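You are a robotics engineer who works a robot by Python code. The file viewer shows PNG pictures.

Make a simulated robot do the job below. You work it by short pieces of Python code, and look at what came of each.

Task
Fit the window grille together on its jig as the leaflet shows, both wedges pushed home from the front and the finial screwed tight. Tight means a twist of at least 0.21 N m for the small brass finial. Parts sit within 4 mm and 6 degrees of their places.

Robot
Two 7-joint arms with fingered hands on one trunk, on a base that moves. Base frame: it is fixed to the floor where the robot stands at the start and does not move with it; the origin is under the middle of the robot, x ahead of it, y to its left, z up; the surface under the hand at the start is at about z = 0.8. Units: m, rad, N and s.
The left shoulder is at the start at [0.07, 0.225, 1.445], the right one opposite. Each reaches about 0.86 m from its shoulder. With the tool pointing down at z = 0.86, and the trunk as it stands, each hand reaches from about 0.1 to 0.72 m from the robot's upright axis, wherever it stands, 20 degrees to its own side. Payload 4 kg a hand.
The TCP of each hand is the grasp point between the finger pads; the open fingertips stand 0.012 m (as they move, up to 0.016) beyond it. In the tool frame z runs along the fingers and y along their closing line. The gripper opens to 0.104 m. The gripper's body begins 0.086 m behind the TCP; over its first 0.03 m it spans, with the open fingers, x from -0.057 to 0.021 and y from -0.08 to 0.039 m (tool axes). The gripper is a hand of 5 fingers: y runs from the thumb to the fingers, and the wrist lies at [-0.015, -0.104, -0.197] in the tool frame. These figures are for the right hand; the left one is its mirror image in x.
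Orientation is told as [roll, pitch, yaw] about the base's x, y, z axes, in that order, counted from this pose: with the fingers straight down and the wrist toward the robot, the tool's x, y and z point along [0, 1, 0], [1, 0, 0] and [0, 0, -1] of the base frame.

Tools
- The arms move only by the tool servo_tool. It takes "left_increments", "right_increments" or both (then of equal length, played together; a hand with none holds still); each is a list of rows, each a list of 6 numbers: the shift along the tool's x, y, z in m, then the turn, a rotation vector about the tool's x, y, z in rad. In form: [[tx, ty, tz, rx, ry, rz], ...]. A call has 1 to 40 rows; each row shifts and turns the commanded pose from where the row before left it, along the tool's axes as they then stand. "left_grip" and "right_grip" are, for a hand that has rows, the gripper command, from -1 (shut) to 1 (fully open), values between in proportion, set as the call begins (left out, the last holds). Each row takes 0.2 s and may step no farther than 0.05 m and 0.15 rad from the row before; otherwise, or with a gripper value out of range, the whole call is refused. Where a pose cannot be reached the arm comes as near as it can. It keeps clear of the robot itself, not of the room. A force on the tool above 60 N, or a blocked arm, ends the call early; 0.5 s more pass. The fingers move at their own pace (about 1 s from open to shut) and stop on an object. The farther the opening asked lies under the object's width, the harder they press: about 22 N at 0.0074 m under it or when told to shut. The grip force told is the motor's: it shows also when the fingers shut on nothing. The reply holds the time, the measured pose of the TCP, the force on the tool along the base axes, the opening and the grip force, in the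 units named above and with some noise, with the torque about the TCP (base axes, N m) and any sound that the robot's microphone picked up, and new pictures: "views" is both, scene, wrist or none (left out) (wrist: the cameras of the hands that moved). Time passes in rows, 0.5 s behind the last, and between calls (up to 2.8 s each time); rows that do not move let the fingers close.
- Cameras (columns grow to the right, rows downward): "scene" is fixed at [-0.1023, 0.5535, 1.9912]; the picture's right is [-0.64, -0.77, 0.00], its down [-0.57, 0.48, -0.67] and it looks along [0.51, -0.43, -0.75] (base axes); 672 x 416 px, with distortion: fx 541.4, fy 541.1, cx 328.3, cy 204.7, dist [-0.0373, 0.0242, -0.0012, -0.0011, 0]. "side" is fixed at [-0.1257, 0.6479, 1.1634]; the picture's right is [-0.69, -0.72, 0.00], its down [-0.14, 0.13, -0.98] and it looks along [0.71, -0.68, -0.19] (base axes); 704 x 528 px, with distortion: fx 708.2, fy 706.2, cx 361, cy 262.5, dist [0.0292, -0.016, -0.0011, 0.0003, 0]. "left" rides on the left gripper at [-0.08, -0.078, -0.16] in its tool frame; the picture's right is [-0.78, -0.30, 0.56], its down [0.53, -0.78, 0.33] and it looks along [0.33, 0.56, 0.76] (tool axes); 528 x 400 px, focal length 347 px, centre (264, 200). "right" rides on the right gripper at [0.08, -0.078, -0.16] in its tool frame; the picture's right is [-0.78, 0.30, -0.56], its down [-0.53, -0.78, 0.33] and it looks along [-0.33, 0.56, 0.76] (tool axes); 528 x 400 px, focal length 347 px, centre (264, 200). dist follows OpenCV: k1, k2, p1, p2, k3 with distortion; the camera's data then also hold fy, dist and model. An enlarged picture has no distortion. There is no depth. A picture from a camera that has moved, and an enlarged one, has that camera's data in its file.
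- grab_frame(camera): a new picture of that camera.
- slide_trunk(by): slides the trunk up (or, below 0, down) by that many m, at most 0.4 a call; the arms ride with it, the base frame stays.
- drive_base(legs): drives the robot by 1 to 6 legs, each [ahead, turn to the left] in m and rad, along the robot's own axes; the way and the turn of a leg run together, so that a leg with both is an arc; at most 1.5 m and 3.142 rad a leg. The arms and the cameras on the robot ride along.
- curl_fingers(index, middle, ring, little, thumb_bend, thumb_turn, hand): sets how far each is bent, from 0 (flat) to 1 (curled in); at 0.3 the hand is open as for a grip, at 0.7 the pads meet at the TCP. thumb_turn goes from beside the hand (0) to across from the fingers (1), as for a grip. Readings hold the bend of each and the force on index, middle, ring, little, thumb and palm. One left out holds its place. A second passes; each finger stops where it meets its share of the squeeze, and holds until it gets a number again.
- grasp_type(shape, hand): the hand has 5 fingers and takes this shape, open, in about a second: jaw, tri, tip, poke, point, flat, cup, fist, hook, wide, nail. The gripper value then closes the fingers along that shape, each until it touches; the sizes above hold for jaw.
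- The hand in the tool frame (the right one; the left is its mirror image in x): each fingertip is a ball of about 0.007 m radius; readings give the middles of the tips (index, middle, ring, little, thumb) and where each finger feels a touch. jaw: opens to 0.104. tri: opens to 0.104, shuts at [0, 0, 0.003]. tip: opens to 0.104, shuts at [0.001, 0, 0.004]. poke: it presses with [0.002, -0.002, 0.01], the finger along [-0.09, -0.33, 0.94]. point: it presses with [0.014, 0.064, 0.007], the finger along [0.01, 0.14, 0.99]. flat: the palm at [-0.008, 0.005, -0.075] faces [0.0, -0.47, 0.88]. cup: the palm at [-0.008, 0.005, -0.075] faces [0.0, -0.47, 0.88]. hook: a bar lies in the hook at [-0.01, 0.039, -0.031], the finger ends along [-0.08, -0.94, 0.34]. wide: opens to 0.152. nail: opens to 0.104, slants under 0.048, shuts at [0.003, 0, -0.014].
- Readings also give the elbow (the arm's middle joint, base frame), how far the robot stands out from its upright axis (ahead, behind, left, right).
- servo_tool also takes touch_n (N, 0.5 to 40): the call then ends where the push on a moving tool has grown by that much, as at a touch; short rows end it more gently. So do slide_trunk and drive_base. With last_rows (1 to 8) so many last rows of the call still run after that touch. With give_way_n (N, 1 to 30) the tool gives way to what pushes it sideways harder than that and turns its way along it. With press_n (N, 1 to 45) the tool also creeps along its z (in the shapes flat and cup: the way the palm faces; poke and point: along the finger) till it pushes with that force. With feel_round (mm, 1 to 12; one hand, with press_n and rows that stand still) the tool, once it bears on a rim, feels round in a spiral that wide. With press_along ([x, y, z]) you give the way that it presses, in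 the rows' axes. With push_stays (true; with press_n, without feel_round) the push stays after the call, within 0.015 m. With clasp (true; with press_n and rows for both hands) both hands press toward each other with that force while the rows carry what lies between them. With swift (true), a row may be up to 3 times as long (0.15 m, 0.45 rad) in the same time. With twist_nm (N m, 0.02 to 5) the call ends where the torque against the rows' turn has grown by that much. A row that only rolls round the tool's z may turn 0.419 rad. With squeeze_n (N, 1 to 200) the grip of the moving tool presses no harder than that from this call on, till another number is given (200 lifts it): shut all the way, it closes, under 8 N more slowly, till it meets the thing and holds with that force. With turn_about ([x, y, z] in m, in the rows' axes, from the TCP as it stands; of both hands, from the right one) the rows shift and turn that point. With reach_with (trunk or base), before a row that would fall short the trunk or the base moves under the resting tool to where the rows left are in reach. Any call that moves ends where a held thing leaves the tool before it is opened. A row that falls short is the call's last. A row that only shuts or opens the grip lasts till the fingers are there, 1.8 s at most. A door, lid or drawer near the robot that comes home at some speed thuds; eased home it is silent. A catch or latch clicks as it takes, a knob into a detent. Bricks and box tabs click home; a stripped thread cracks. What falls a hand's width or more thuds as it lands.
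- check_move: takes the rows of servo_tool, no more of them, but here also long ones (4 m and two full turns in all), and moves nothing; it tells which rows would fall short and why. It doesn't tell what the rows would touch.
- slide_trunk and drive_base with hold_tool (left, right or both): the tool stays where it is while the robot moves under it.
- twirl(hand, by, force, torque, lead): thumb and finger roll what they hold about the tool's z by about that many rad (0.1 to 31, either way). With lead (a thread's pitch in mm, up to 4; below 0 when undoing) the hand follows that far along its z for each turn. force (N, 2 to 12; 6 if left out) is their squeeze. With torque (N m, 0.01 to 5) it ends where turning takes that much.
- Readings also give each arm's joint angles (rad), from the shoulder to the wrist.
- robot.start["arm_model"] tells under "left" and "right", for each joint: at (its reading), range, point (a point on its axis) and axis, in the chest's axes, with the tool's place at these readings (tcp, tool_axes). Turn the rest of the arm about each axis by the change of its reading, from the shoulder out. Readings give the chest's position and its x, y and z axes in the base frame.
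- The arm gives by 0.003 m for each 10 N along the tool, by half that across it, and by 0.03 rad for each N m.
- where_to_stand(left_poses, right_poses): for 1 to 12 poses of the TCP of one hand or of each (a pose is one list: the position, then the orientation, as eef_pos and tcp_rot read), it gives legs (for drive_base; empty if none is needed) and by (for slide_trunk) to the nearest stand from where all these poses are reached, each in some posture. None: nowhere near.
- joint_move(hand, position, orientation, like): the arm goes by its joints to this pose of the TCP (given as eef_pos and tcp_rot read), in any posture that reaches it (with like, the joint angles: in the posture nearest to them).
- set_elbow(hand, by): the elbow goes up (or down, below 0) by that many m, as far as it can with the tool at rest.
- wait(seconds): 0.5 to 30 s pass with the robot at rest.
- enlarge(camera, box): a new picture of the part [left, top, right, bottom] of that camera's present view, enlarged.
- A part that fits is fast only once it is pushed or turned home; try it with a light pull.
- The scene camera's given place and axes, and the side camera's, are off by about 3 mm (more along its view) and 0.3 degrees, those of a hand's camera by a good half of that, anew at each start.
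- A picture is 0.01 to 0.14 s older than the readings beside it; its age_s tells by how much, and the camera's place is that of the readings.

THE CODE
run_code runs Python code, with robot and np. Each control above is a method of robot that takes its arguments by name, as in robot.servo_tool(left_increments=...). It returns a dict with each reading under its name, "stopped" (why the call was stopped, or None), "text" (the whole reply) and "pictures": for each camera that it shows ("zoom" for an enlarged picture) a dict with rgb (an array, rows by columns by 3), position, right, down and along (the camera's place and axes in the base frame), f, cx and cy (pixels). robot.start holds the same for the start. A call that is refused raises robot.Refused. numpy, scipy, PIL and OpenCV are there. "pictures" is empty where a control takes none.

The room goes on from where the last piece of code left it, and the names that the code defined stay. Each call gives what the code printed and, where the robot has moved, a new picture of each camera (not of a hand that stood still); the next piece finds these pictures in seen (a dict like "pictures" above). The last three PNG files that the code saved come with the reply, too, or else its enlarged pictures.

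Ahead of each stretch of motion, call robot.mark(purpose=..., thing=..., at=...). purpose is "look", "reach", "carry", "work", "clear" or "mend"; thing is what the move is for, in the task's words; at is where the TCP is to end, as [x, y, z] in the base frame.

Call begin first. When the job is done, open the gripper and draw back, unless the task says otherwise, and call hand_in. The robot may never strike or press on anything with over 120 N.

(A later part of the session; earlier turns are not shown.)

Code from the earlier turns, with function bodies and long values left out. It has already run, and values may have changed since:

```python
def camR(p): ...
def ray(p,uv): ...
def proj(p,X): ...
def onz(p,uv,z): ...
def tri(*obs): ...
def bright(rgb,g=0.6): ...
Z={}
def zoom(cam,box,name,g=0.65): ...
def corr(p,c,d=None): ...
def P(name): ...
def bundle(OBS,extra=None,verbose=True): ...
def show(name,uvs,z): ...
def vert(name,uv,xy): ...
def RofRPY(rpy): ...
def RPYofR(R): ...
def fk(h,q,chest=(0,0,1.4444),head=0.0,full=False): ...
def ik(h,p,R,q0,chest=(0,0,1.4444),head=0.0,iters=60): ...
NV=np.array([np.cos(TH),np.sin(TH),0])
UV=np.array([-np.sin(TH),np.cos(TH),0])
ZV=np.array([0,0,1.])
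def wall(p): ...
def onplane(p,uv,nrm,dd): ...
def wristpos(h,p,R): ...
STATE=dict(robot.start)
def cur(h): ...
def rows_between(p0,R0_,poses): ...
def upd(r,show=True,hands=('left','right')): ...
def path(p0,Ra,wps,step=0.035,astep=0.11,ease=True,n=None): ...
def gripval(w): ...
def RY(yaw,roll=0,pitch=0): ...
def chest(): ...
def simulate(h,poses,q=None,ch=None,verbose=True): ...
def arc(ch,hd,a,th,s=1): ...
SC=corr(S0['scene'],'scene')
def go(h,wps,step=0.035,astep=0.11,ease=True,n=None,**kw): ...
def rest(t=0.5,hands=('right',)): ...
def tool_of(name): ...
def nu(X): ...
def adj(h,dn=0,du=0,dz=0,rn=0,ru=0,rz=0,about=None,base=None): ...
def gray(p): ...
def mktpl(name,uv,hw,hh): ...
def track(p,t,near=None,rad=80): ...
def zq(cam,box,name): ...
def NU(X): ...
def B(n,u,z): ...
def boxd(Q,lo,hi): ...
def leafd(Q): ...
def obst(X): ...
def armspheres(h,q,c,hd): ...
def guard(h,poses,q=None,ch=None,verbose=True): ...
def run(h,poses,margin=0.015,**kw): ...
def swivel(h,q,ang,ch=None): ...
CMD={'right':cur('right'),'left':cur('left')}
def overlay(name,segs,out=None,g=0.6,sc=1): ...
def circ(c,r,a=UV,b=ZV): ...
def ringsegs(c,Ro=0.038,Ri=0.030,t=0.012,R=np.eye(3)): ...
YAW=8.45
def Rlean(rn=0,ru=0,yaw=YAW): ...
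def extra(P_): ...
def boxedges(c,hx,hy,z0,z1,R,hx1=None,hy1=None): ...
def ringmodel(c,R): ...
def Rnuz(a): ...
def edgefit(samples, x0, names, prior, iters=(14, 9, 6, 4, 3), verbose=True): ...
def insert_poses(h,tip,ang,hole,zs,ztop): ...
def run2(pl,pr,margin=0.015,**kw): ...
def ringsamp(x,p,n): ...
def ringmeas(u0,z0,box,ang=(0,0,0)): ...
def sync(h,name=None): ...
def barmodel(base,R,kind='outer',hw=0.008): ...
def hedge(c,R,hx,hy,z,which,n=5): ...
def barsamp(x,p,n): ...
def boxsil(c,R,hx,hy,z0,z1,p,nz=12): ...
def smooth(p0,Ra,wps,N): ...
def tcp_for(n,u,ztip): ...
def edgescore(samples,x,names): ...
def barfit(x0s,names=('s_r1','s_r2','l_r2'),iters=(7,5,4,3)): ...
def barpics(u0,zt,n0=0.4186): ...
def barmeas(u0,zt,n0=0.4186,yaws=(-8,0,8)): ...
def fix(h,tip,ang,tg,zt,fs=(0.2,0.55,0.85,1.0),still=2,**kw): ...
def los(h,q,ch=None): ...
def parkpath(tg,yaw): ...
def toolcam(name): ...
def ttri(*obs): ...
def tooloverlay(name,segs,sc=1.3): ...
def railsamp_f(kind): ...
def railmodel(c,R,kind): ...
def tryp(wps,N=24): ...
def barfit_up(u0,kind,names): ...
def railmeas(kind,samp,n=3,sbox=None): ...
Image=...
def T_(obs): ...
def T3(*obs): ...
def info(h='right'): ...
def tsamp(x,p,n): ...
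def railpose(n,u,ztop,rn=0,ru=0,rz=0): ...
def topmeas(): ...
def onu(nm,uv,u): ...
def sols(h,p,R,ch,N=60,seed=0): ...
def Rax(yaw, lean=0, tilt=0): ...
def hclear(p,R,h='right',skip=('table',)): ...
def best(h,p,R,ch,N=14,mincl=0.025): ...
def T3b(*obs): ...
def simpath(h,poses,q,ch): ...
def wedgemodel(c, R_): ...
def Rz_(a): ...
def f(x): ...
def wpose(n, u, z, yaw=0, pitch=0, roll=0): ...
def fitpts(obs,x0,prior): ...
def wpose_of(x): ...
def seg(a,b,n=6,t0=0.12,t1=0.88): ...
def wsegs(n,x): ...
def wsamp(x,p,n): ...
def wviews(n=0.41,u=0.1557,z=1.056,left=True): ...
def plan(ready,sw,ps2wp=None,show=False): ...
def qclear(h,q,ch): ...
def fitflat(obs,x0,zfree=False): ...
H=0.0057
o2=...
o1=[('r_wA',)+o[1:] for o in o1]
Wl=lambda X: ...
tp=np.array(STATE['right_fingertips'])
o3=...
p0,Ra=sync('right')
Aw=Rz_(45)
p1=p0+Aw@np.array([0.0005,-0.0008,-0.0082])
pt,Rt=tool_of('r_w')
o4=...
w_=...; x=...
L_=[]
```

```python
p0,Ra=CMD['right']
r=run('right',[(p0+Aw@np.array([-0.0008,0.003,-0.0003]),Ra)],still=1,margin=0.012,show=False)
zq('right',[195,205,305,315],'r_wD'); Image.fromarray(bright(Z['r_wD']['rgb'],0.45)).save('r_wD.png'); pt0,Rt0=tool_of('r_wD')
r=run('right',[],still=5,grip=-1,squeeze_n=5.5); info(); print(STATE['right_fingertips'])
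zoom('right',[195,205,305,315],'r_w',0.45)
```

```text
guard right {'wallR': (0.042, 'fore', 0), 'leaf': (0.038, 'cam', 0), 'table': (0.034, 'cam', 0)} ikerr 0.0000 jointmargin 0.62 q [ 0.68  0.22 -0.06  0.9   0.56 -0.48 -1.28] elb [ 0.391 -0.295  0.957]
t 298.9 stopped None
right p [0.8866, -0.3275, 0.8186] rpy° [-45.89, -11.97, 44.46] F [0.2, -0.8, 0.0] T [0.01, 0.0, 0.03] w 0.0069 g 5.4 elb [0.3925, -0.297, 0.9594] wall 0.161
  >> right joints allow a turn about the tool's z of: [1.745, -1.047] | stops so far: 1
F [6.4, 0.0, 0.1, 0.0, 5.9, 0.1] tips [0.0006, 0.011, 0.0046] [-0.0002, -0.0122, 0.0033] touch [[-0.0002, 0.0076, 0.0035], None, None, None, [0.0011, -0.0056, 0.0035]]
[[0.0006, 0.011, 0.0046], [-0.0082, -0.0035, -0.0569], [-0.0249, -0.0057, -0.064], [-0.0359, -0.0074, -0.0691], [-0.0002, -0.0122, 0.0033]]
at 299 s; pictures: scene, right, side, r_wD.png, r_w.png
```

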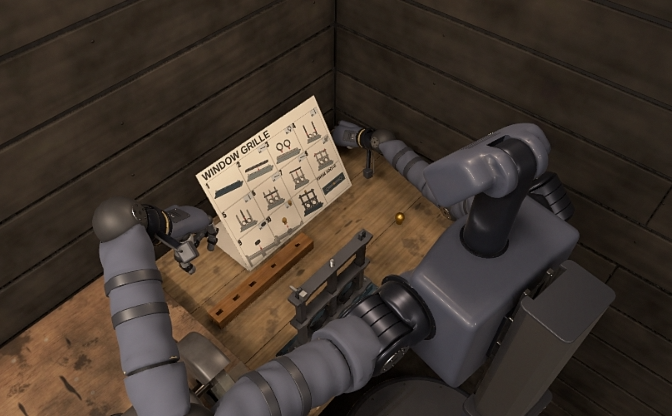

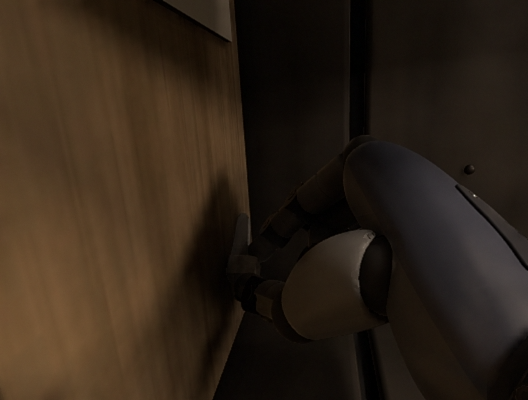

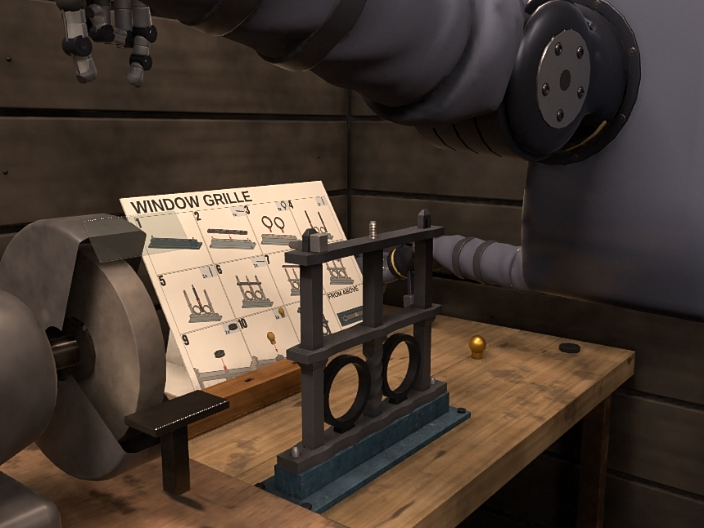

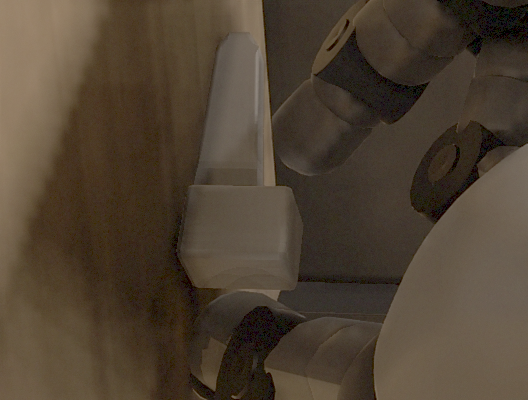

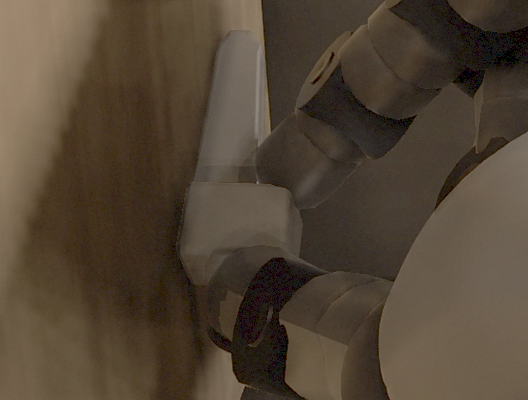

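```python
robot.mark(purpose='carry',thing='second wedge',at=[float(v) for v in B(0.39,-0.044,1.064)])
ptg,Rtg=tool_of('r_w'); tplW=np.asarray(Z['r_w']['rgb']).astype(np.float32).mean(2)
p0,Ra=CMD['right']
r=run('right',[(p0+[0,0,0.004],Ra),(p0+B(-0.003,0,0.011),Ra),(p0+B(-0.01,0.002,0.018),Ra),(p0+B(-0.016,0.003,0.022),Ra)],still=1,margin=0.012); info()
zoom('right',[195,205,305,315],'r_w',0.45)
q=np.array(STATE['right_joint angles']); c1,h1=chest()
print([qclear('right',q,(c1+[0,0,0.25*s],h1))[:3] for s in(0,.2,.4,.6,1)])
```

```text
guard right {'wallR': (0.042, 'fore', 1), 'leaf': (0.04, 'cam', 0), 'table': (0.038, 'cam', 0)} ikerr 0.0000 jointmargin 0.62 q [ 0.61  0.22 -0.03  1.08  0.48 -0.59 -1.2 ] elb [ 0.375 -0.297  0.944]
t 300.8 stopped None
right p [0.8712, -0.3273, 0.8411] rpy° [-45.84, -11.86, 44.4] F [-0.3, 0.8, -0.1] T [0.03, -0.02, 0.01] w 0.0069 g 5.5 elb [0.3741, -0.2999, 0.9479] wall 0.160
  >> right joints allow a turn about the tool's z of: [0.698, -1.396] | stops so far: 1
F [6.2, 0.0, 0.1, 0.0, 5.7, 0.0] tips [0.0006, 0.011, 0.0046] [-0.0002, -0.0122, 0.0033] touch [[0.0001, 0.0066, 0.0039], None, None, None, [0.0011, -0.0052, 0.0038]]
[(0.035, 'table', 13), (0.045, 'wallR', 'fore'), (0.038, 'leaf', 0), (0.041, 'leaf', 0), (0.045, 'wallR', 'fore')]
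at 301 s; pictures: scene, right, side, r_w.png
```

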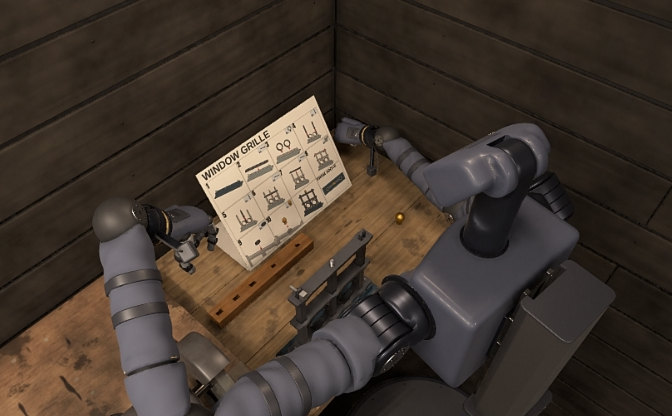

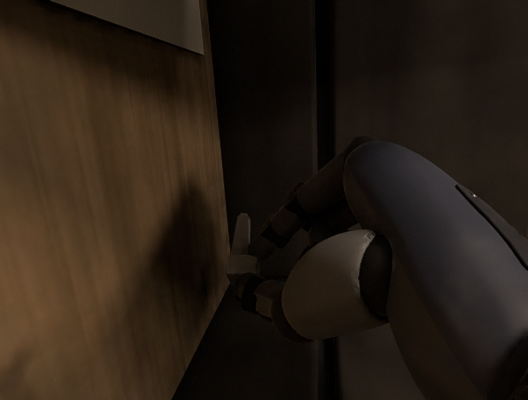

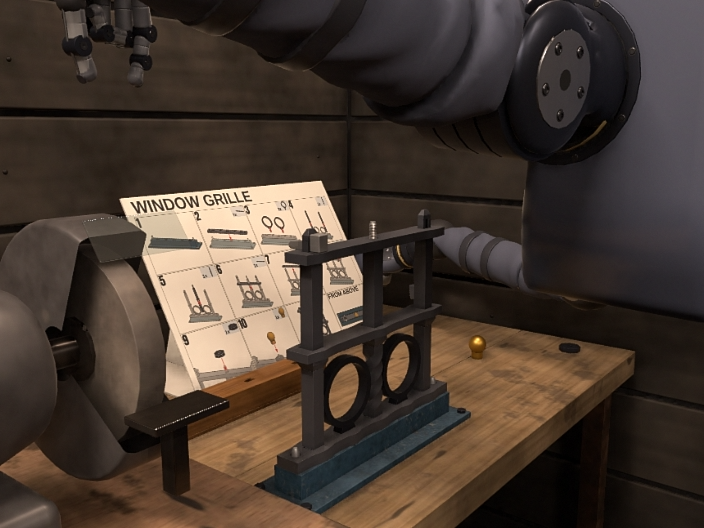

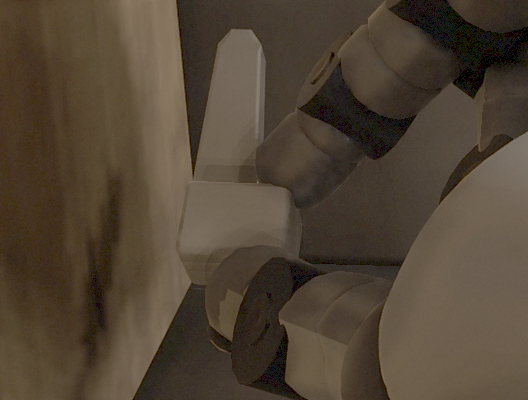

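```python
x=fitflat([('r_wD',(-H,H,.0162),(284,257)),('r_wD',(H,H,.0162),(290,187)),('r_wD',(H,-H,.0162),(303,224)),('r_wD',(-H,-H,.0162),(296,290)),('r_wD',(-H,H,.0003),(177,251)),('r_wD',(H,H,.0003),(188,185)),('r_wD',(-H,-H,.0003),(193,287)),('r_wD',(.034,.0025,.0078),(257,46)),('r_wD',(.034,.0025,0),(219,45))],[0.8913,-0.3325,45,0])
WC=Rt0.T@(np.array([x[0],x[1],0.8007])-pt0); WR=Rt0.T@Rz_(x[2]); print(WC)
pe=wpose(0.368,-0.0441,1.052); print(hclear(*pe),hclear(*wpose(0.394,-0.0441,1.047)))
for bx_,hd_ in((0.004,0),(-0.03,0),(-0.06,0),(0.004,0.12),(-0.03,0.12)):
    ch=(np.array([bx_,0,1.4444]),hd_); print(bx_,hd_,best('right',*pe,ch,14))
```

```text
[ 0.8879 -0.3311 44.6419  0.    ] [-3, 0, 0, 0, -2, -2, -2, -1, 0, 3, 1, 1, 1, -1, 5, 0, -2, 1]
[ 0.0096 -0.0039  0.0139]
{'grille': (0.022, 2), 'barR': (0.008, 2), 'barM': (0.049, 0)} {'grille': (0.016, 2), 'barR': (-0.002, 2), 'barM': (0.042, 0)}
0.004 0 jm 0.20 cl 0.080 chest [-0.01 -0.2  -1.1   1.69 -1.27 -1.73  0.44] [ 0.08 -0.14  1.12]
-0.03 0 jm 0.20 cl 0.090 chest [ 0.07 -0.21 -1.06  1.64 -1.2  -1.71  0.44] [ 0.07 -0.14  1.13]
-0.06 0 jm 0.19 cl 0.096 chest [ 0.15 -0.21 -1.02  1.58 -1.14 -1.69  0.45] [ 0.07 -0.14  1.13]
0.004 0.12 jm 0.23 cl 0.084 chest [-0.04 -0.15 -1.03  1.76 -1.29 -1.77  0.45] [ 0.09 -0.15  1.12]
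-0.03 0.12 jm 0.24 cl 0.093 chest [ 0.04 -0.16 -0.98  1.71 -1.23 -1.74  0.44] [ 0.08 -0.14  1.12]
at 301 s; pictures: none, as the robot has not moved
```

```python
r=upd(robot.slide_trunk(by=0.248,hold_tool='left')); info()
r=upd(robot.drive_base(legs=[[-0.105,0.0]],hold_tool='left')); info(); print(STATE['robot x, y, heading'],STATE['chest position'],STATE['right_joint angles'])
zoom('right',[195,205,305,315],'r_w',0.45)
p0,Ra=sync('right'); q0=np.array(STATE['right_joint angles'])
pre=wpose(0.362,-0.0441,1.062)
ps=path(p0,Ra,[(B(0.58,-0.31,1.13),Rax(32,44,12)),(B(0.43,-0.15,1.125),Rax(16,44,12)),(pre[0]+B(0,-0.012,0.025),pre[1]),pe])
print(simpath('right',ps,q0,chest())); print(min(min([v[0] for v in hclear(*w).values()]+[0.05]) for w in ps[:-2])); print(robot.check_move(right_increments=rows_between(p0,Ra,ps))['text'][:400])
```

```text
t 305.1 stopped None
left p [0.4828, 0.3589, 1.2077] rpy° [-0.06, -0.06, -69.9] F [0.3, -0.3, 0.5] T [-0.01, 0.03, 0.0] w 0.0381 g 0.0 elb [0.1732, 0.5235, 1.2964] wall 1.004
right p [0.8713, -0.3265, 1.0888] rpy° [-45.84, -11.86, 44.4] F [0.5, -0.7, -0.3] T [0.0, 0.01, 0.0] w 0.0069 g 5.9 elb [0.3739, -0.296, 1.1893] wall 0.164
  >> stops so far: 1
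F [6.2, 0.0, 0.0, 0.0, 5.8, 0.0] tips [0.0006, 0.011, 0.0046] [-0.0002, -0.0122, 0.0033] touch [[0.0001, 0.0072, 0.0046], None, None, None, [0.0004, -0.0056, 0.0037]]
t 307.9 stopped None
left p [0.485, 0.3586, 1.2096] rpy° [-0.06, -0.06, -69.9] F [-0.1, 0.0, -0.5] T [0.0, 0.02, 0.0] w 0.0381 g 0.0 elb [0.1742, 0.5039, 1.2981] wall 0.985
right p [0.7684, -0.3255, 1.0897] rpy° [-45.78, -11.86, 44.58] F [-0.3, -0.2, -1.1] T [0.0, 0.03, 0.0] w 0.0066 g 5.4 elb [0.2755, -0.2968, 1.1923] wall 0.178
  >> stops so far: 1
F [6.4, 0.0, 0.1, 0.0, 5.9, 0.0] tips [0.0006, 0.011, 0.0046] [-0.0002, -0.0122, 0.0033] touch [[-0.0002, 0.0074, 0.0042], None, None, None, [0.0013, -0.0065, 0.0032]]
[-0.0007, 0.0039, -0.008] [0.0027, 0.0012, 1.4407] [0.62, 0.215, -0.028, 1.079, 0.482, -0.59, -1.203]
(0.03, 'chest', 0.03, 0.0001, array([-0.2791, -0.3694, -0.8824,  1.6965, -1.5389, -1.4064,  0.3744]), [0.071, 0.091, 0.116, 0.142, 0.168, 0.194, 0.221, 0.235, 0.245, 0.247, 0.249, 0.251, 0.252, 0.253, 0.254, 0.255, 0.254, 0.254, 0.254])
0.042
every row is in reach
right fingertips at the last pose, as now bent (base frame): [[0.382, 0.013, 1.067], [0.353, 0.047, 1.113], [0.348, 0.039, 1.129], [0.345, 0.035, 1.14], [0.359, 0.009, 1.064]]
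at 308 s; pictures: scene, right, side, r_w.png
```

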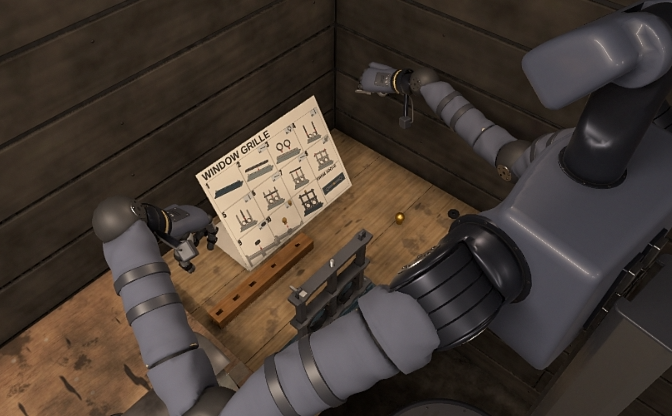

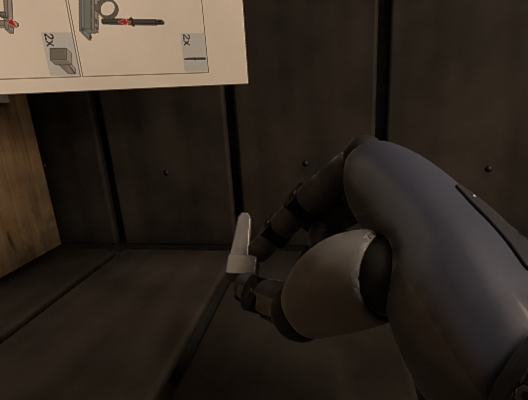

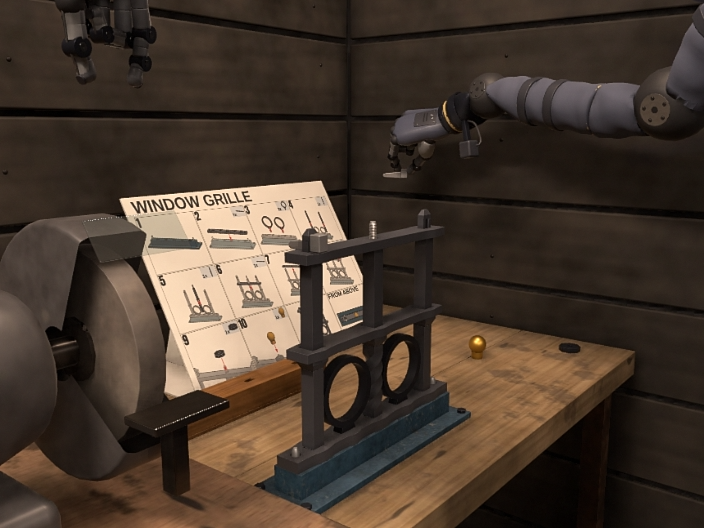

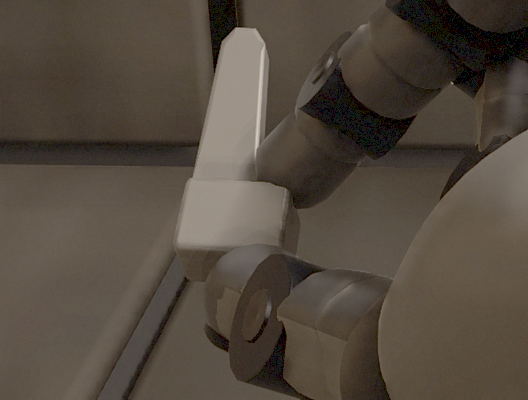

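```python
pre=wpose(0.36,-0.047,1.085); c1,h1=chest()
qT,e,pts=ik('right',*pre,np.array([0.05,-0.2,-1.15,1.69,-1.2,-1.78,0.47]),c1,h1); print(np.round(qT,2),e)
for s in np.linspace(0,1,11):
    q=q0*(1-s)+s*qT; print(round(s,1),qclear('right',q,(c1,h1)),np.round(NU(fk('right',q,c1,h1)[0]+fk('right',q,c1,h1)[1]@(WC+WR@np.array([0.038,0,0]))),3))
print(simpath('right',path(*pre,[pe,wpose(0.394,-0.0441,1.047)]),qT,(c1,h1))[:5])
```

```text
[ 0.05 -0.18 -1.17  1.8  -1.24 -1.84  0.35] 5.4216557884665265e-06
0.0 (0.059, 'wallR', 'fore', [0.71, -0.44, 1.09], 0.179) [ 0.745 -0.417  1.071]
0.1 (0.116, 'wallR', 'fore', [0.69, -0.38, 1.05], 0.196) [ 0.717 -0.356  1.023]
0.2 (0.144, 'wallR', 'upper', [0.66, -0.32, 1.01], 0.213) [ 0.682 -0.305  0.984]
0.3 (0.099, 'grille', 'cam', [0.62, -0.28, 0.99], 0.231) [ 0.645 -0.262  0.959]
0.4 (0.043, 'grille', 'cam', [0.59, -0.24, 0.98], 0.249) [ 0.609 -0.224  0.946]
0.5 (-0.005, 'grille', 'cam', [0.55, -0.2, 0.98], 0.266) [ 0.574 -0.19   0.946]
0.6 (0.004, 'barR', 18, [0.52, -0.16, 0.99], 0.284) [ 0.541 -0.156  0.958]
0.7 (-0.012, 'barR', 11, [0.48, -0.13, 1.01], 0.301) [ 0.508 -0.124  0.979]
0.8 (-0.0, 'barR', 12, [0.44, -0.1, 1.04], 0.319) [ 0.473 -0.094  1.009]
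0.9 (-0.003, 'barR', 2, [0.4, -0.07, 1.07], 0.336) [ 0.437 -0.068  1.045]
1.0 (0.04, 'barR', 2, [0.36, -0.04, 1.1], 0.353) [ 0.398 -0.047  1.085]
(0.063, 'chest', 0.18, 0.0, array([ 0.0929, -0.1949, -1.105 ,  1.6306, -1.1704, -1.7519,  0.4638]))
at 308 s; pictures: none, as the robot has not moved
```

```python
pe=wpose(0.366,-0.0441,1.053)
ps=path(p0,Ra,[(B(0.58,-0.31,1.13),Rax(32,44,12)),(B(0.43,-0.16,1.13),Rax(16,44,12)),(pe[0]+B(-0.004,-0.014,0.033),pe[1]),pe])
print(robot.check_move(right_increments=rows_between(p0,Ra,ps))['text'][:100])
r=run('right',ps,still=1); info(); print(STATE['right_joint angles'])
wviews(0.395,-0.0441,1.058,left=False); uv=proj(SC,B(0.395,-0.0441,1.058))[0]; zoom('scene',[uv[0]-27,uv[1]-17,uv[0]+27,uv[1]+17],'c_w',0.5)
```

```text
every row is in reach
right fingertips at the last pose, as now bent (base frame): [[0.38, 0.013, 1.
guard right {'chest': (0.028, 'fore', 14)} ikerr 0.0001 jointmargin 0.03 q [-0.29 -0.37 -0.88  1.7  -1.54 -1.4   0.37] elb [-0.002 -0.09   1.148]
t 312.3 stopped None
right p [0.3692, 0.0134, 1.0698] rpy° [-45.95, -12.03, 8.31] F [-0.2, 0.5, -0.9] T [0.0, 0.0, -0.02] w 0.0058 g 5.4 elb [0.1553, -0.1719, 1.1251] wall 0.319
  >> right joints allow a turn about the tool's z of: [0.0, -1.222] | stops so far: 1
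F [5.6, 0.0, 0.0, 0.0, 5.4, 0.0] tips [0.0018, 0.01, 0.0036] [-0.0001, -0.0137, 0.0039] touch [[0.0006, 0.0061, 0.0036], None, None, None, [0.0008, -0.007, 0.0045]]
[0.248, -0.103, -1.321, 1.693, -0.991, -1.99, 0.56]
at 312 s; pictures: scene, right, side, s_w.png, r_w.png, c_w.png
```

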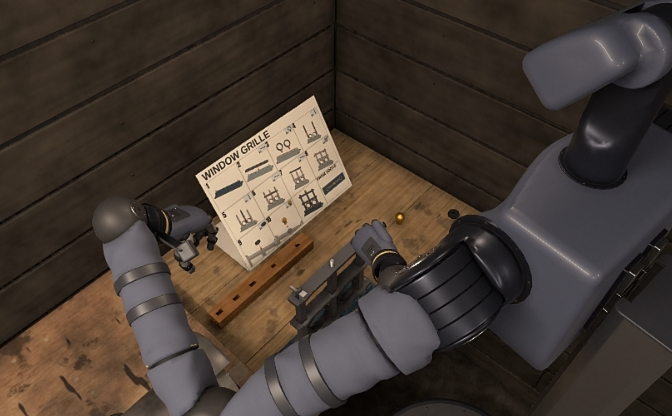

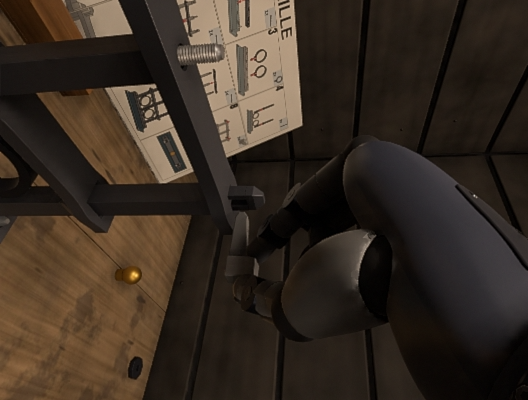

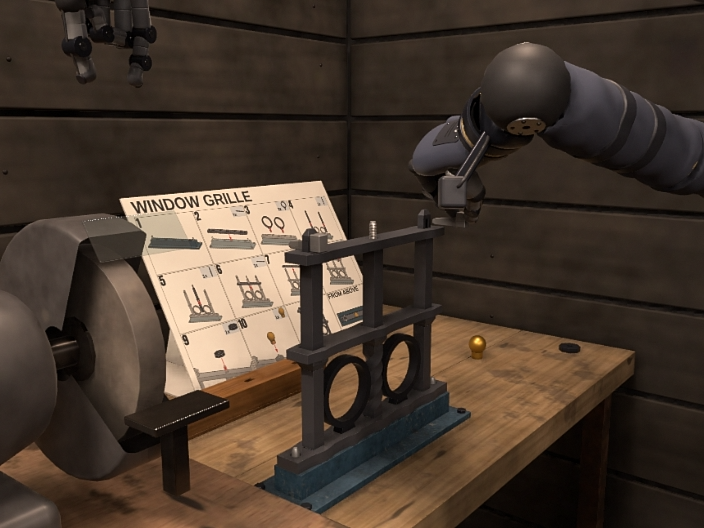

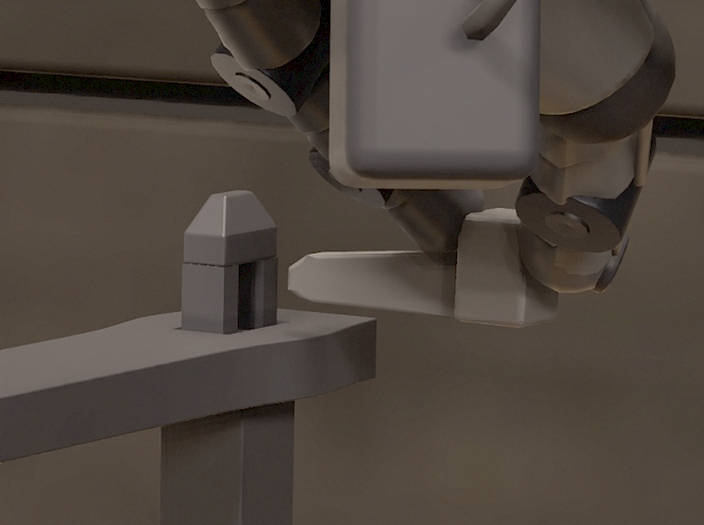

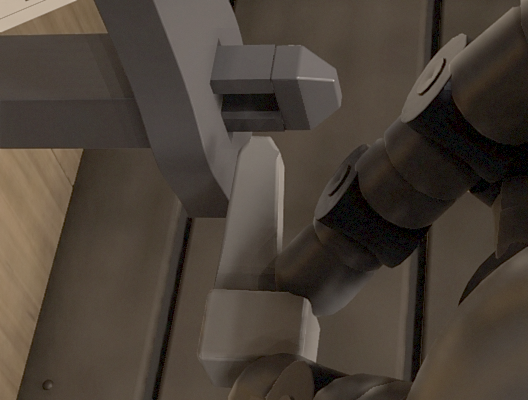

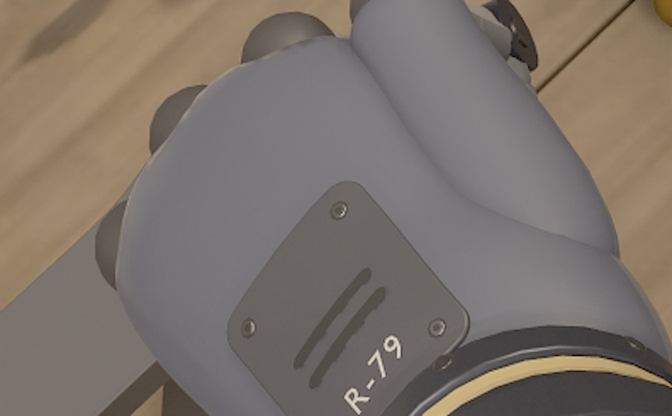

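```python
zq('left',[0,0,528,400],'l_f'); print(proj(P('l_f'),np.array([B(0.405,-0.0441,1.056),B(0.418,-0.0441,1.047)])))
zoom('left',[340,0,440,75],'l_w',0.5)
zoom('side',[412,203,472,239],'s_w',0.45); zoom('right',[215,178,285,288],'r_w',0.45)
```

```text
[[392.1662  -5.3109]
 [383.6916   7.28  ]]
at 312 s; pictures: l_w.png, s_w.png, r_w.png
```

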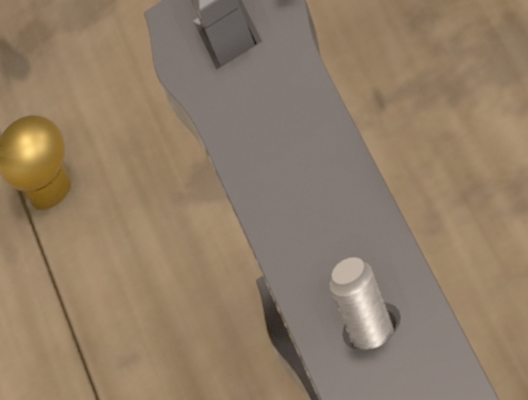

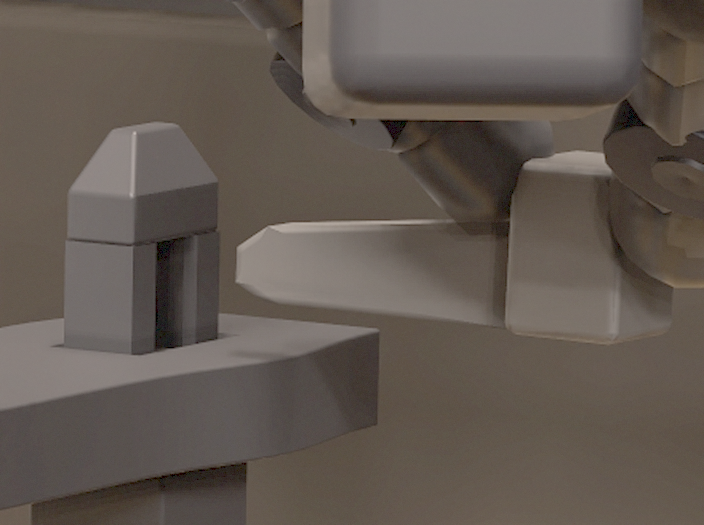

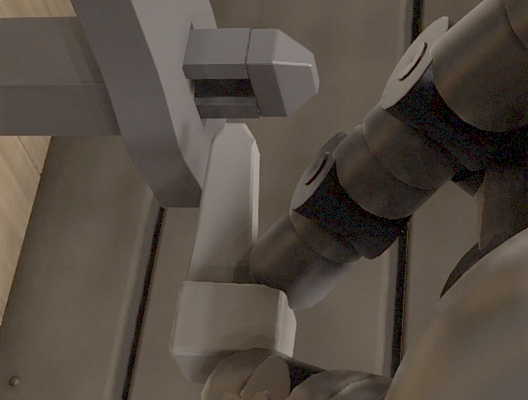

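```python
def relfit(tob,wob,ct,x0,prior):
    off={}
    for nm in set(o[0] for o in tob):
        e=np.array([np.array(uv)-proj(P(nm),ct+Rz_(YAW)@np.array(M))[0] for n_,M,uv in tob if n_==nm]); off[nm]=e.mean(0); print(nm,off[nm].round(1),(e-off[nm]).round(0).astype(int).tolist())
    return fitpts([(n_,M,np.array(uv)-off[n_]) for n_,M,uv in wob],x0,prior)
ctR=B(0.4187,-0.0441,1.0468); ZS=0.0108
tob=[('s_w',(-.004,.008,0),(132,354)),('s_w',(-.004,-.008,0),(218,339)),('s_w',(.004,.008,0),(64,347)),('s_w',(-.004,.008,ZS),(134,245)),('s_w',(.004,.008,ZS),(67,239)),('s_w',(-.004,-.008,ZS),(218,231)),
('r_w',(-.004,.008,0),(183,64)),('r_w',(.004,.008,0),(189,28)),('r_w',(-.004,.008,ZS),(246,65)),('r_w',(.004,.008,ZS),(251,29)),('r_w',(-.004,-.008,ZS),(263,117)),('r_w',(-.004,-.008,0),(200,118))]
H=0.0058
wob=[('s_w',(H,H,.0002),(506,330)),('s_w',(-H,H,.0002),(612,343)),('s_w',(-H,-H,.0002),(671,331)),('s_w',(H,H,.0162),(519,165)),('s_w',(.034,.0025,.0078),(272,227)),('s_w',(.034,.0025,0),(273,302)),('s_w',(.038,.001,.004),(237,263)),
('r_w',(H,H,.0002),(182,282)),('r_w',(-H,H,.0002),(172,351)),('r_w',(H,H,.0162),(283,288)),('r_w',(.034,.0025,.0078),(251,140)),('r_w',(.034,.0025,0),(213,139)),('r_w',(.038,.001,.004),(234,123))]
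xw,(cw,Rw)=relfit(tob,wob,ctR,np.array([0.366,-0.044,1.053,0,0,0]),np.array([.005]*3+[8,8,8])); print('tip',NU(cw+Rw@np.array([.038,0,0])))
pt,Rt=tool_of('r_w'); print('from hand',NU(pt+Rt@WC),NU(pt+Rt@(WC+WR@np.array([.038,0,0]))))
```

```text
r_w [-0.1 -4.5] [[-1, -1], [-2, -1], [2, 1], [1, 1], [3, -1], [-3, 0]]
s_w [7.6 2.9] [[0, 0], [0, 2], [0, -1], [1, -1], [1, -1], [-2, 1]]
[ 0.3685 -0.0453  1.0517] [ 2.6 -0.5  2.8] res px [1, 0, 3, -2, -1, 2, -3, -1, -1, 0, -6, 3, 4, -2, 0, 0, -2, 1, 0, -1, 3, 1, -3, 1, 3, 3]
tip [ 0.4064 -0.0436  1.0521]
from hand [ 0.3677 -0.043   1.0536] [ 0.4057 -0.043   1.0537]
at 312 s; pictures: none, as the robot has not moved
```

```python
robot.mark(purpose='work',thing='second wedge',at=[float(v) for v in B(0.392,-0.043,1.063)])
sync('right')
r=go('right',[adj('right',dn=0.002,du=-0.0004,dz=-0.0040),adj('right',dn=0.0065,du=-0.0004,dz=-0.0042)],n=3,still=1,margin=0.0); print(STATE['right_joint angles'])
zoom('side',[412,203,472,239],'s_w',0.45); zoom('right',[215,178,285,288],'r_w',0.45); zoom('left',[360,0,420,45],'l_w',0.5)
```

```text
guard right {} ikerr 0.0001 jointmargin 0.03 q [ 0.25 -0.11 -1.31  1.66 -0.98 -1.97  0.57] elb [ 0.156 -0.17   1.129]
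t 313.3 stopped None
right p [0.3742, 0.0138, 1.0654] rpy° [-45.95, -11.92, 8.31] F [0.0, -0.7, 0.0] T [-0.01, 0.0, 0.0] w 0.0058 g 5.4 elb [0.1672, -0.1766, 1.1284] wall 0.313
  >> right joints allow a turn about the tool's z of: [0.0, -3.142] | stops so far: 1
[0.283, -0.093, -1.34, 1.679, -0.946, -2.002, 0.59]
at 313 s; pictures: scene, right, side, s_w.png, r_w.png, l_w.png
```

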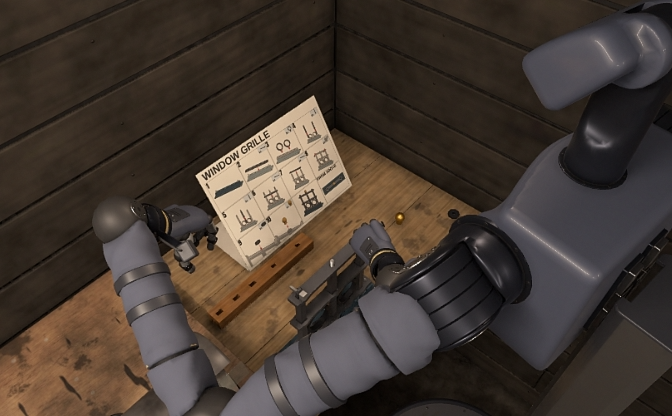

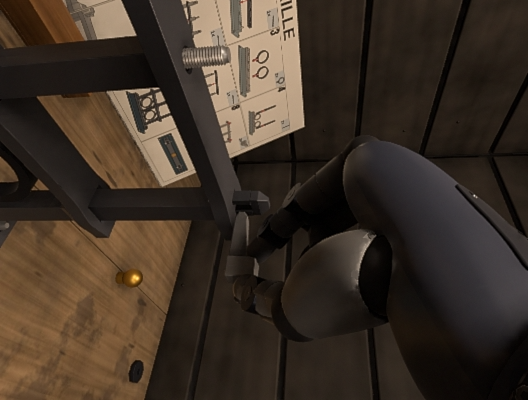

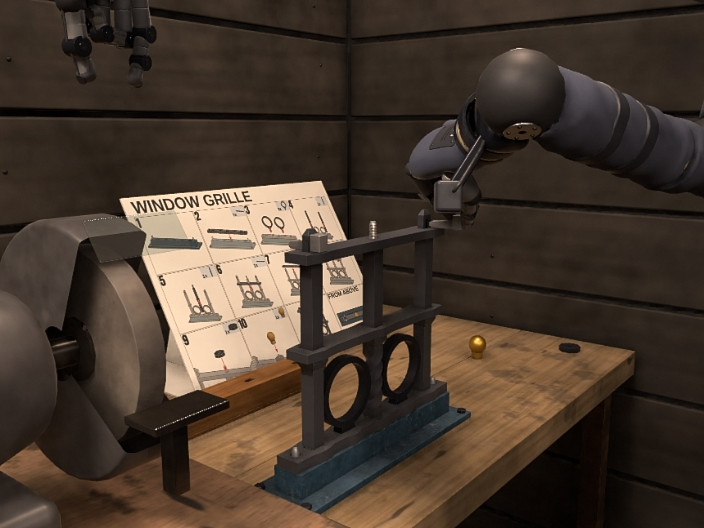

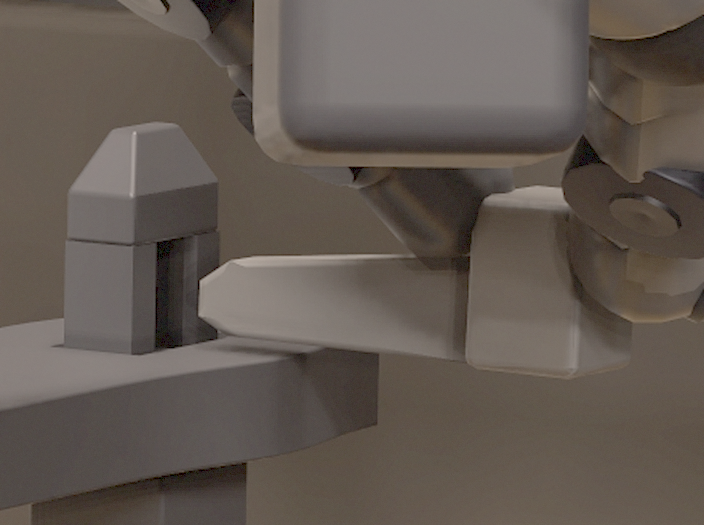

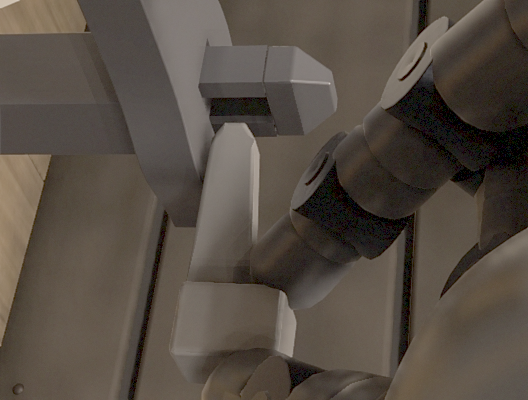

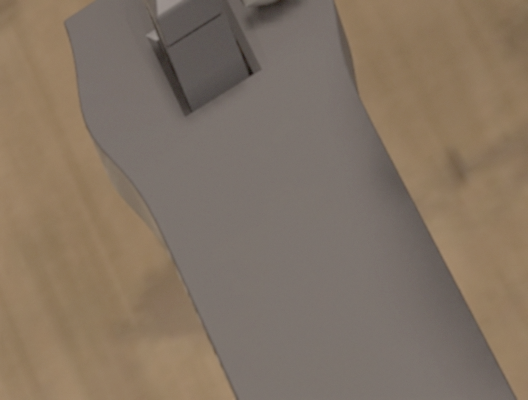

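```python
tob=[o for o in tob if o[0]=='s_w']+[('r_w',(-.004,.008,0),(200,81)),('r_w',(.004,.008,0),(206,45)),('r_w',(-.004,.008,ZS),(263,82)),('r_w',(.004,.008,ZS),(268,46)),('r_w',(-.004,-.008,ZS),(276,136)),
('l_w',(-.004,.008,0),(249,73)),('l_w',(.004,.008,0),(192,107)),('l_w',(-.004,.008,ZS),(221,13)),('l_w',(.004,.008,ZS),(166,46))]
wob=[('s_w',(H,H,.0002),(467,364)),('s_w',(-H,H,.0002),(573,377)),('s_w',(-H,-H,.0002),(631,365)),('s_w',(H,H,.0162),(480,199)),('s_w',(.034,.0025,.0078),(234,261)),('s_w',(.034,.0025,0),(235,336)),('s_w',(.038,.001,.004),(199,297)),
('r_w',(H,H,.0002),(182,282)),('r_w',(-H,H,.0002),(172,351)),('r_w',(H,H,.0162),(283,288)),('r_w',(.034,.0025,.0078),(251,140)),('r_w',(.034,.0025,0),(213,139)),('r_w',(.038,.001,.004),(234,123)),('l_w',(.038,.001,.002),(247,3)),('l_w',(.034,.0025,0),(278,4))]
xw,(cw,Rw)=relfit(tob,wob,ctR,np.array([0.372,-0.044,1.048,0,0,0]),np.array([.005]*3+[8,8,8])); print('tip',NU(cw+Rw@np.array([.038,0,0])))
```

```text
l_w [ -3.  -13.8] [[2, 1], [2, -1], [-3, 2], [0, -2]]
r_w [-2.   0.6] [[0, -1], [-1, -1], [1, 1], [1, 1], [-1, 0]]
s_w [7.6 2.9] [[0, 0], [0, 2], [0, -1], [1, -1], [1, -1], [-2, 1]]
[ 0.3737 -0.0471  1.0478] [ 3.1 -0.5  3. ] res px [1, 0, 3, -3, -1, 2, -3, 0, -1, 0, -6, 3, 5, -2, 0, -1, -2, 0, 0, -2, 4, 1, -3, 0, 3, 2, -3, 1, 3, -1]
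tip [ 0.4117 -0.0451  1.0481]
at 313 s; pictures: none, as the robot has not moved
```

```python
sync('right')
p1=adj('right',dn=0.001,du=0.0012,dz=-0.0003)
ps=[p1,p1]+[(p1[0]+s*NV+s*0.04*UV,p1[1]) for s in np.arange(0.003,0.0185,0.003)]
r=run('right',ps,touch_n=2.5,margin=0.0); info(); print(STATE['right_joint angles'])
zoom('side',[406,203,466,239],'s_w',0.45); zoom('right',[205,190,285,300],'r_w',0.45); zoom('left',[360,0,420,45],'l_w',0.5)
```

```text
guard right {} ikerr 0.0001 jointmargin 0.03 q [ 0.29 -0.12 -1.29  1.63 -0.94 -1.95  0.58] elb [ 0.168 -0.168  1.132]
t 315.9 stopped None
right p [0.3933, 0.0186, 1.065] rpy° [-45.95, -12.03, 8.31] F [0.4, 0.5, -0.1] T [0.0, -0.01, -0.05] w 0.0067 g 5.6 elb [0.1878, -0.1723, 1.1369] wall 0.314
  >> right joints allow a turn about the tool's z of: [0.0, -2.967] | stops so far: 1
F [6.7, 0.0, 0.1, 0.0, 5.9, 0.0] tips [0.0011, 0.0113, 0.0037] [0.001, -0.012, 0.0034] touch [[0.0008, 0.0068, 0.005], None, None, None, [0.0012, -0.0051, 0.0046]]
[0.353, -0.101, -1.351, 1.628, -0.864, -2.004, 0.63]
at 316 s; pictures: scene, right, side, s_w.png, r_w.png, l_w.png
```

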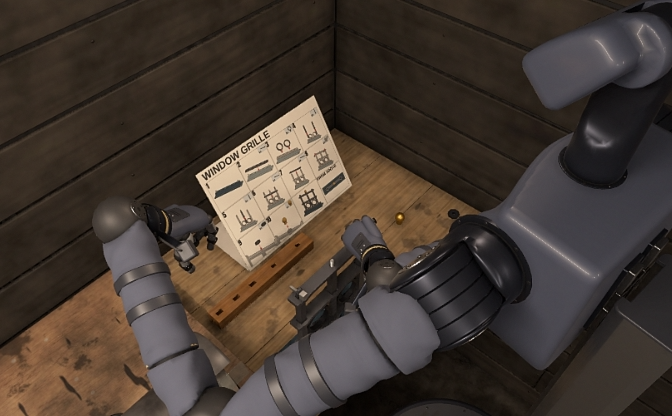

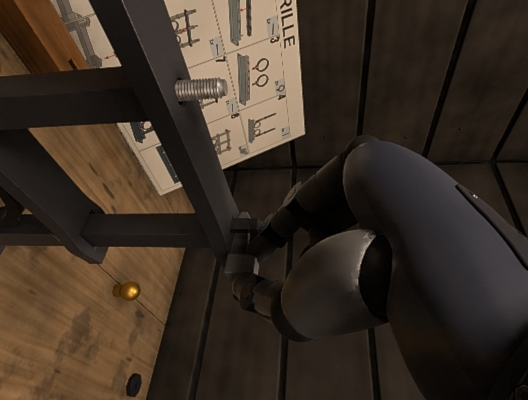

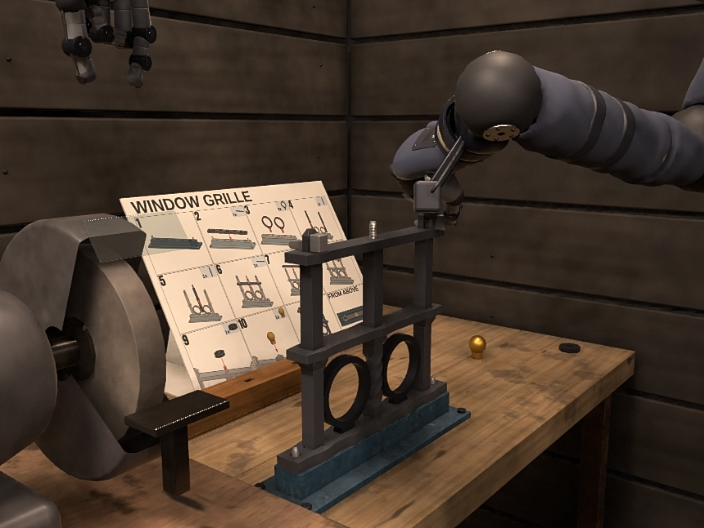

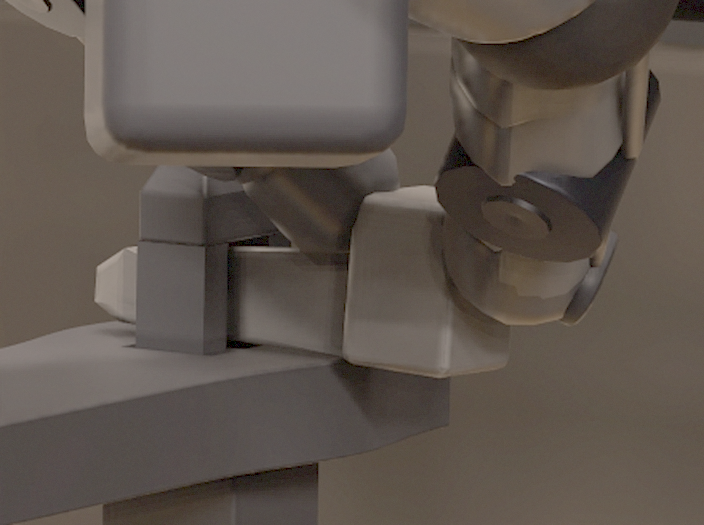

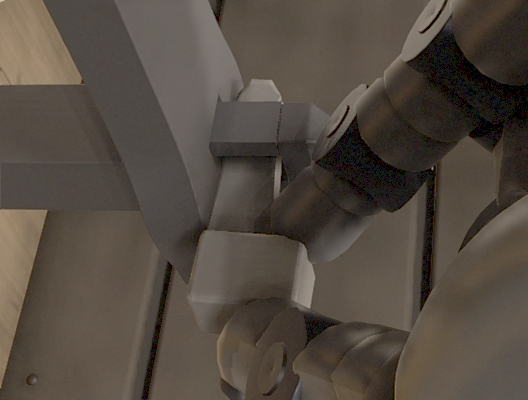

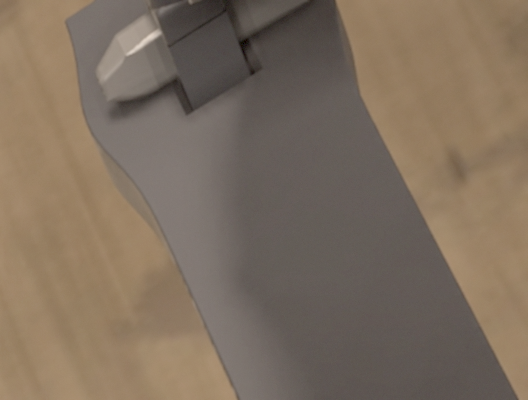

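```python
p0,Ra=sync('right')
Rq=Rax(YAW+1,0,7); pq=B(0.4128,-0.0441,1.0635)
ps=[(p0-0.001*NV,Ra),(p0-0.002*NV,Ra),(p0-0.002*NV+0.003*ZV+0.001*UV,Ra),(p0-0.002*NV+0.012*ZV+0.003*UV,Ra)]
ps+=path(*ps[-1],[(p0+0.032*ZV+0.003*UV+0.004*NV,Rax(YAW,36,11)),(pq+0.036*ZV,Rq)],astep=0.125,ease=False)
print(robot.check_move(right_increments=rows_between(p0,Ra,ps))['text'][:100])
r=run('right',ps,grip=gripval(0.017),margin=0.0); print(STATE['right_joint angles'])
r=upd(robot.grasp_type(shape='tri',hand='right'),False)
sync('right'); wviews(0.405,-0.0441,1.062,left=False); zoom('left',[350,0,430,60],'l_w',0.5)
```

```text
right hand would fall short: row 4 (row 4: the arm would meet the robot's body; short by 0.004 m and
guard right {} ikerr 0.0001 jointmargin 0.03 q [ 0.17  0.07 -0.86  2.14 -0.31 -1.59  0.63] elb [ 0.137 -0.234  1.12 ]
t 317.1 stopped None
right p [0.3904, 0.02, 1.0748] rpy° [-45.89, -11.92, 8.25] F [0.4, -0.2, 0.1] T [0.01, 0.02, 0.05] w 0.0157 g 0.0 elb [0.18, -0.1693, 1.1382] wall 0.318
  >> right hand out of reach, approached as far as the arm can: row 4 (row 4: the arm would meet the robot's body; short by 0.003 m and 0.0 rad) | right joints allow a turn about the tool's z of: [0.0, -2.967] | stops so far: 1
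[0.339, -0.112, -1.337, 1.653, -0.894, -2.009, 0.593]
at 320 s; pictures: scene, right, side, s_w.png, r_w.png, l_w.png
```

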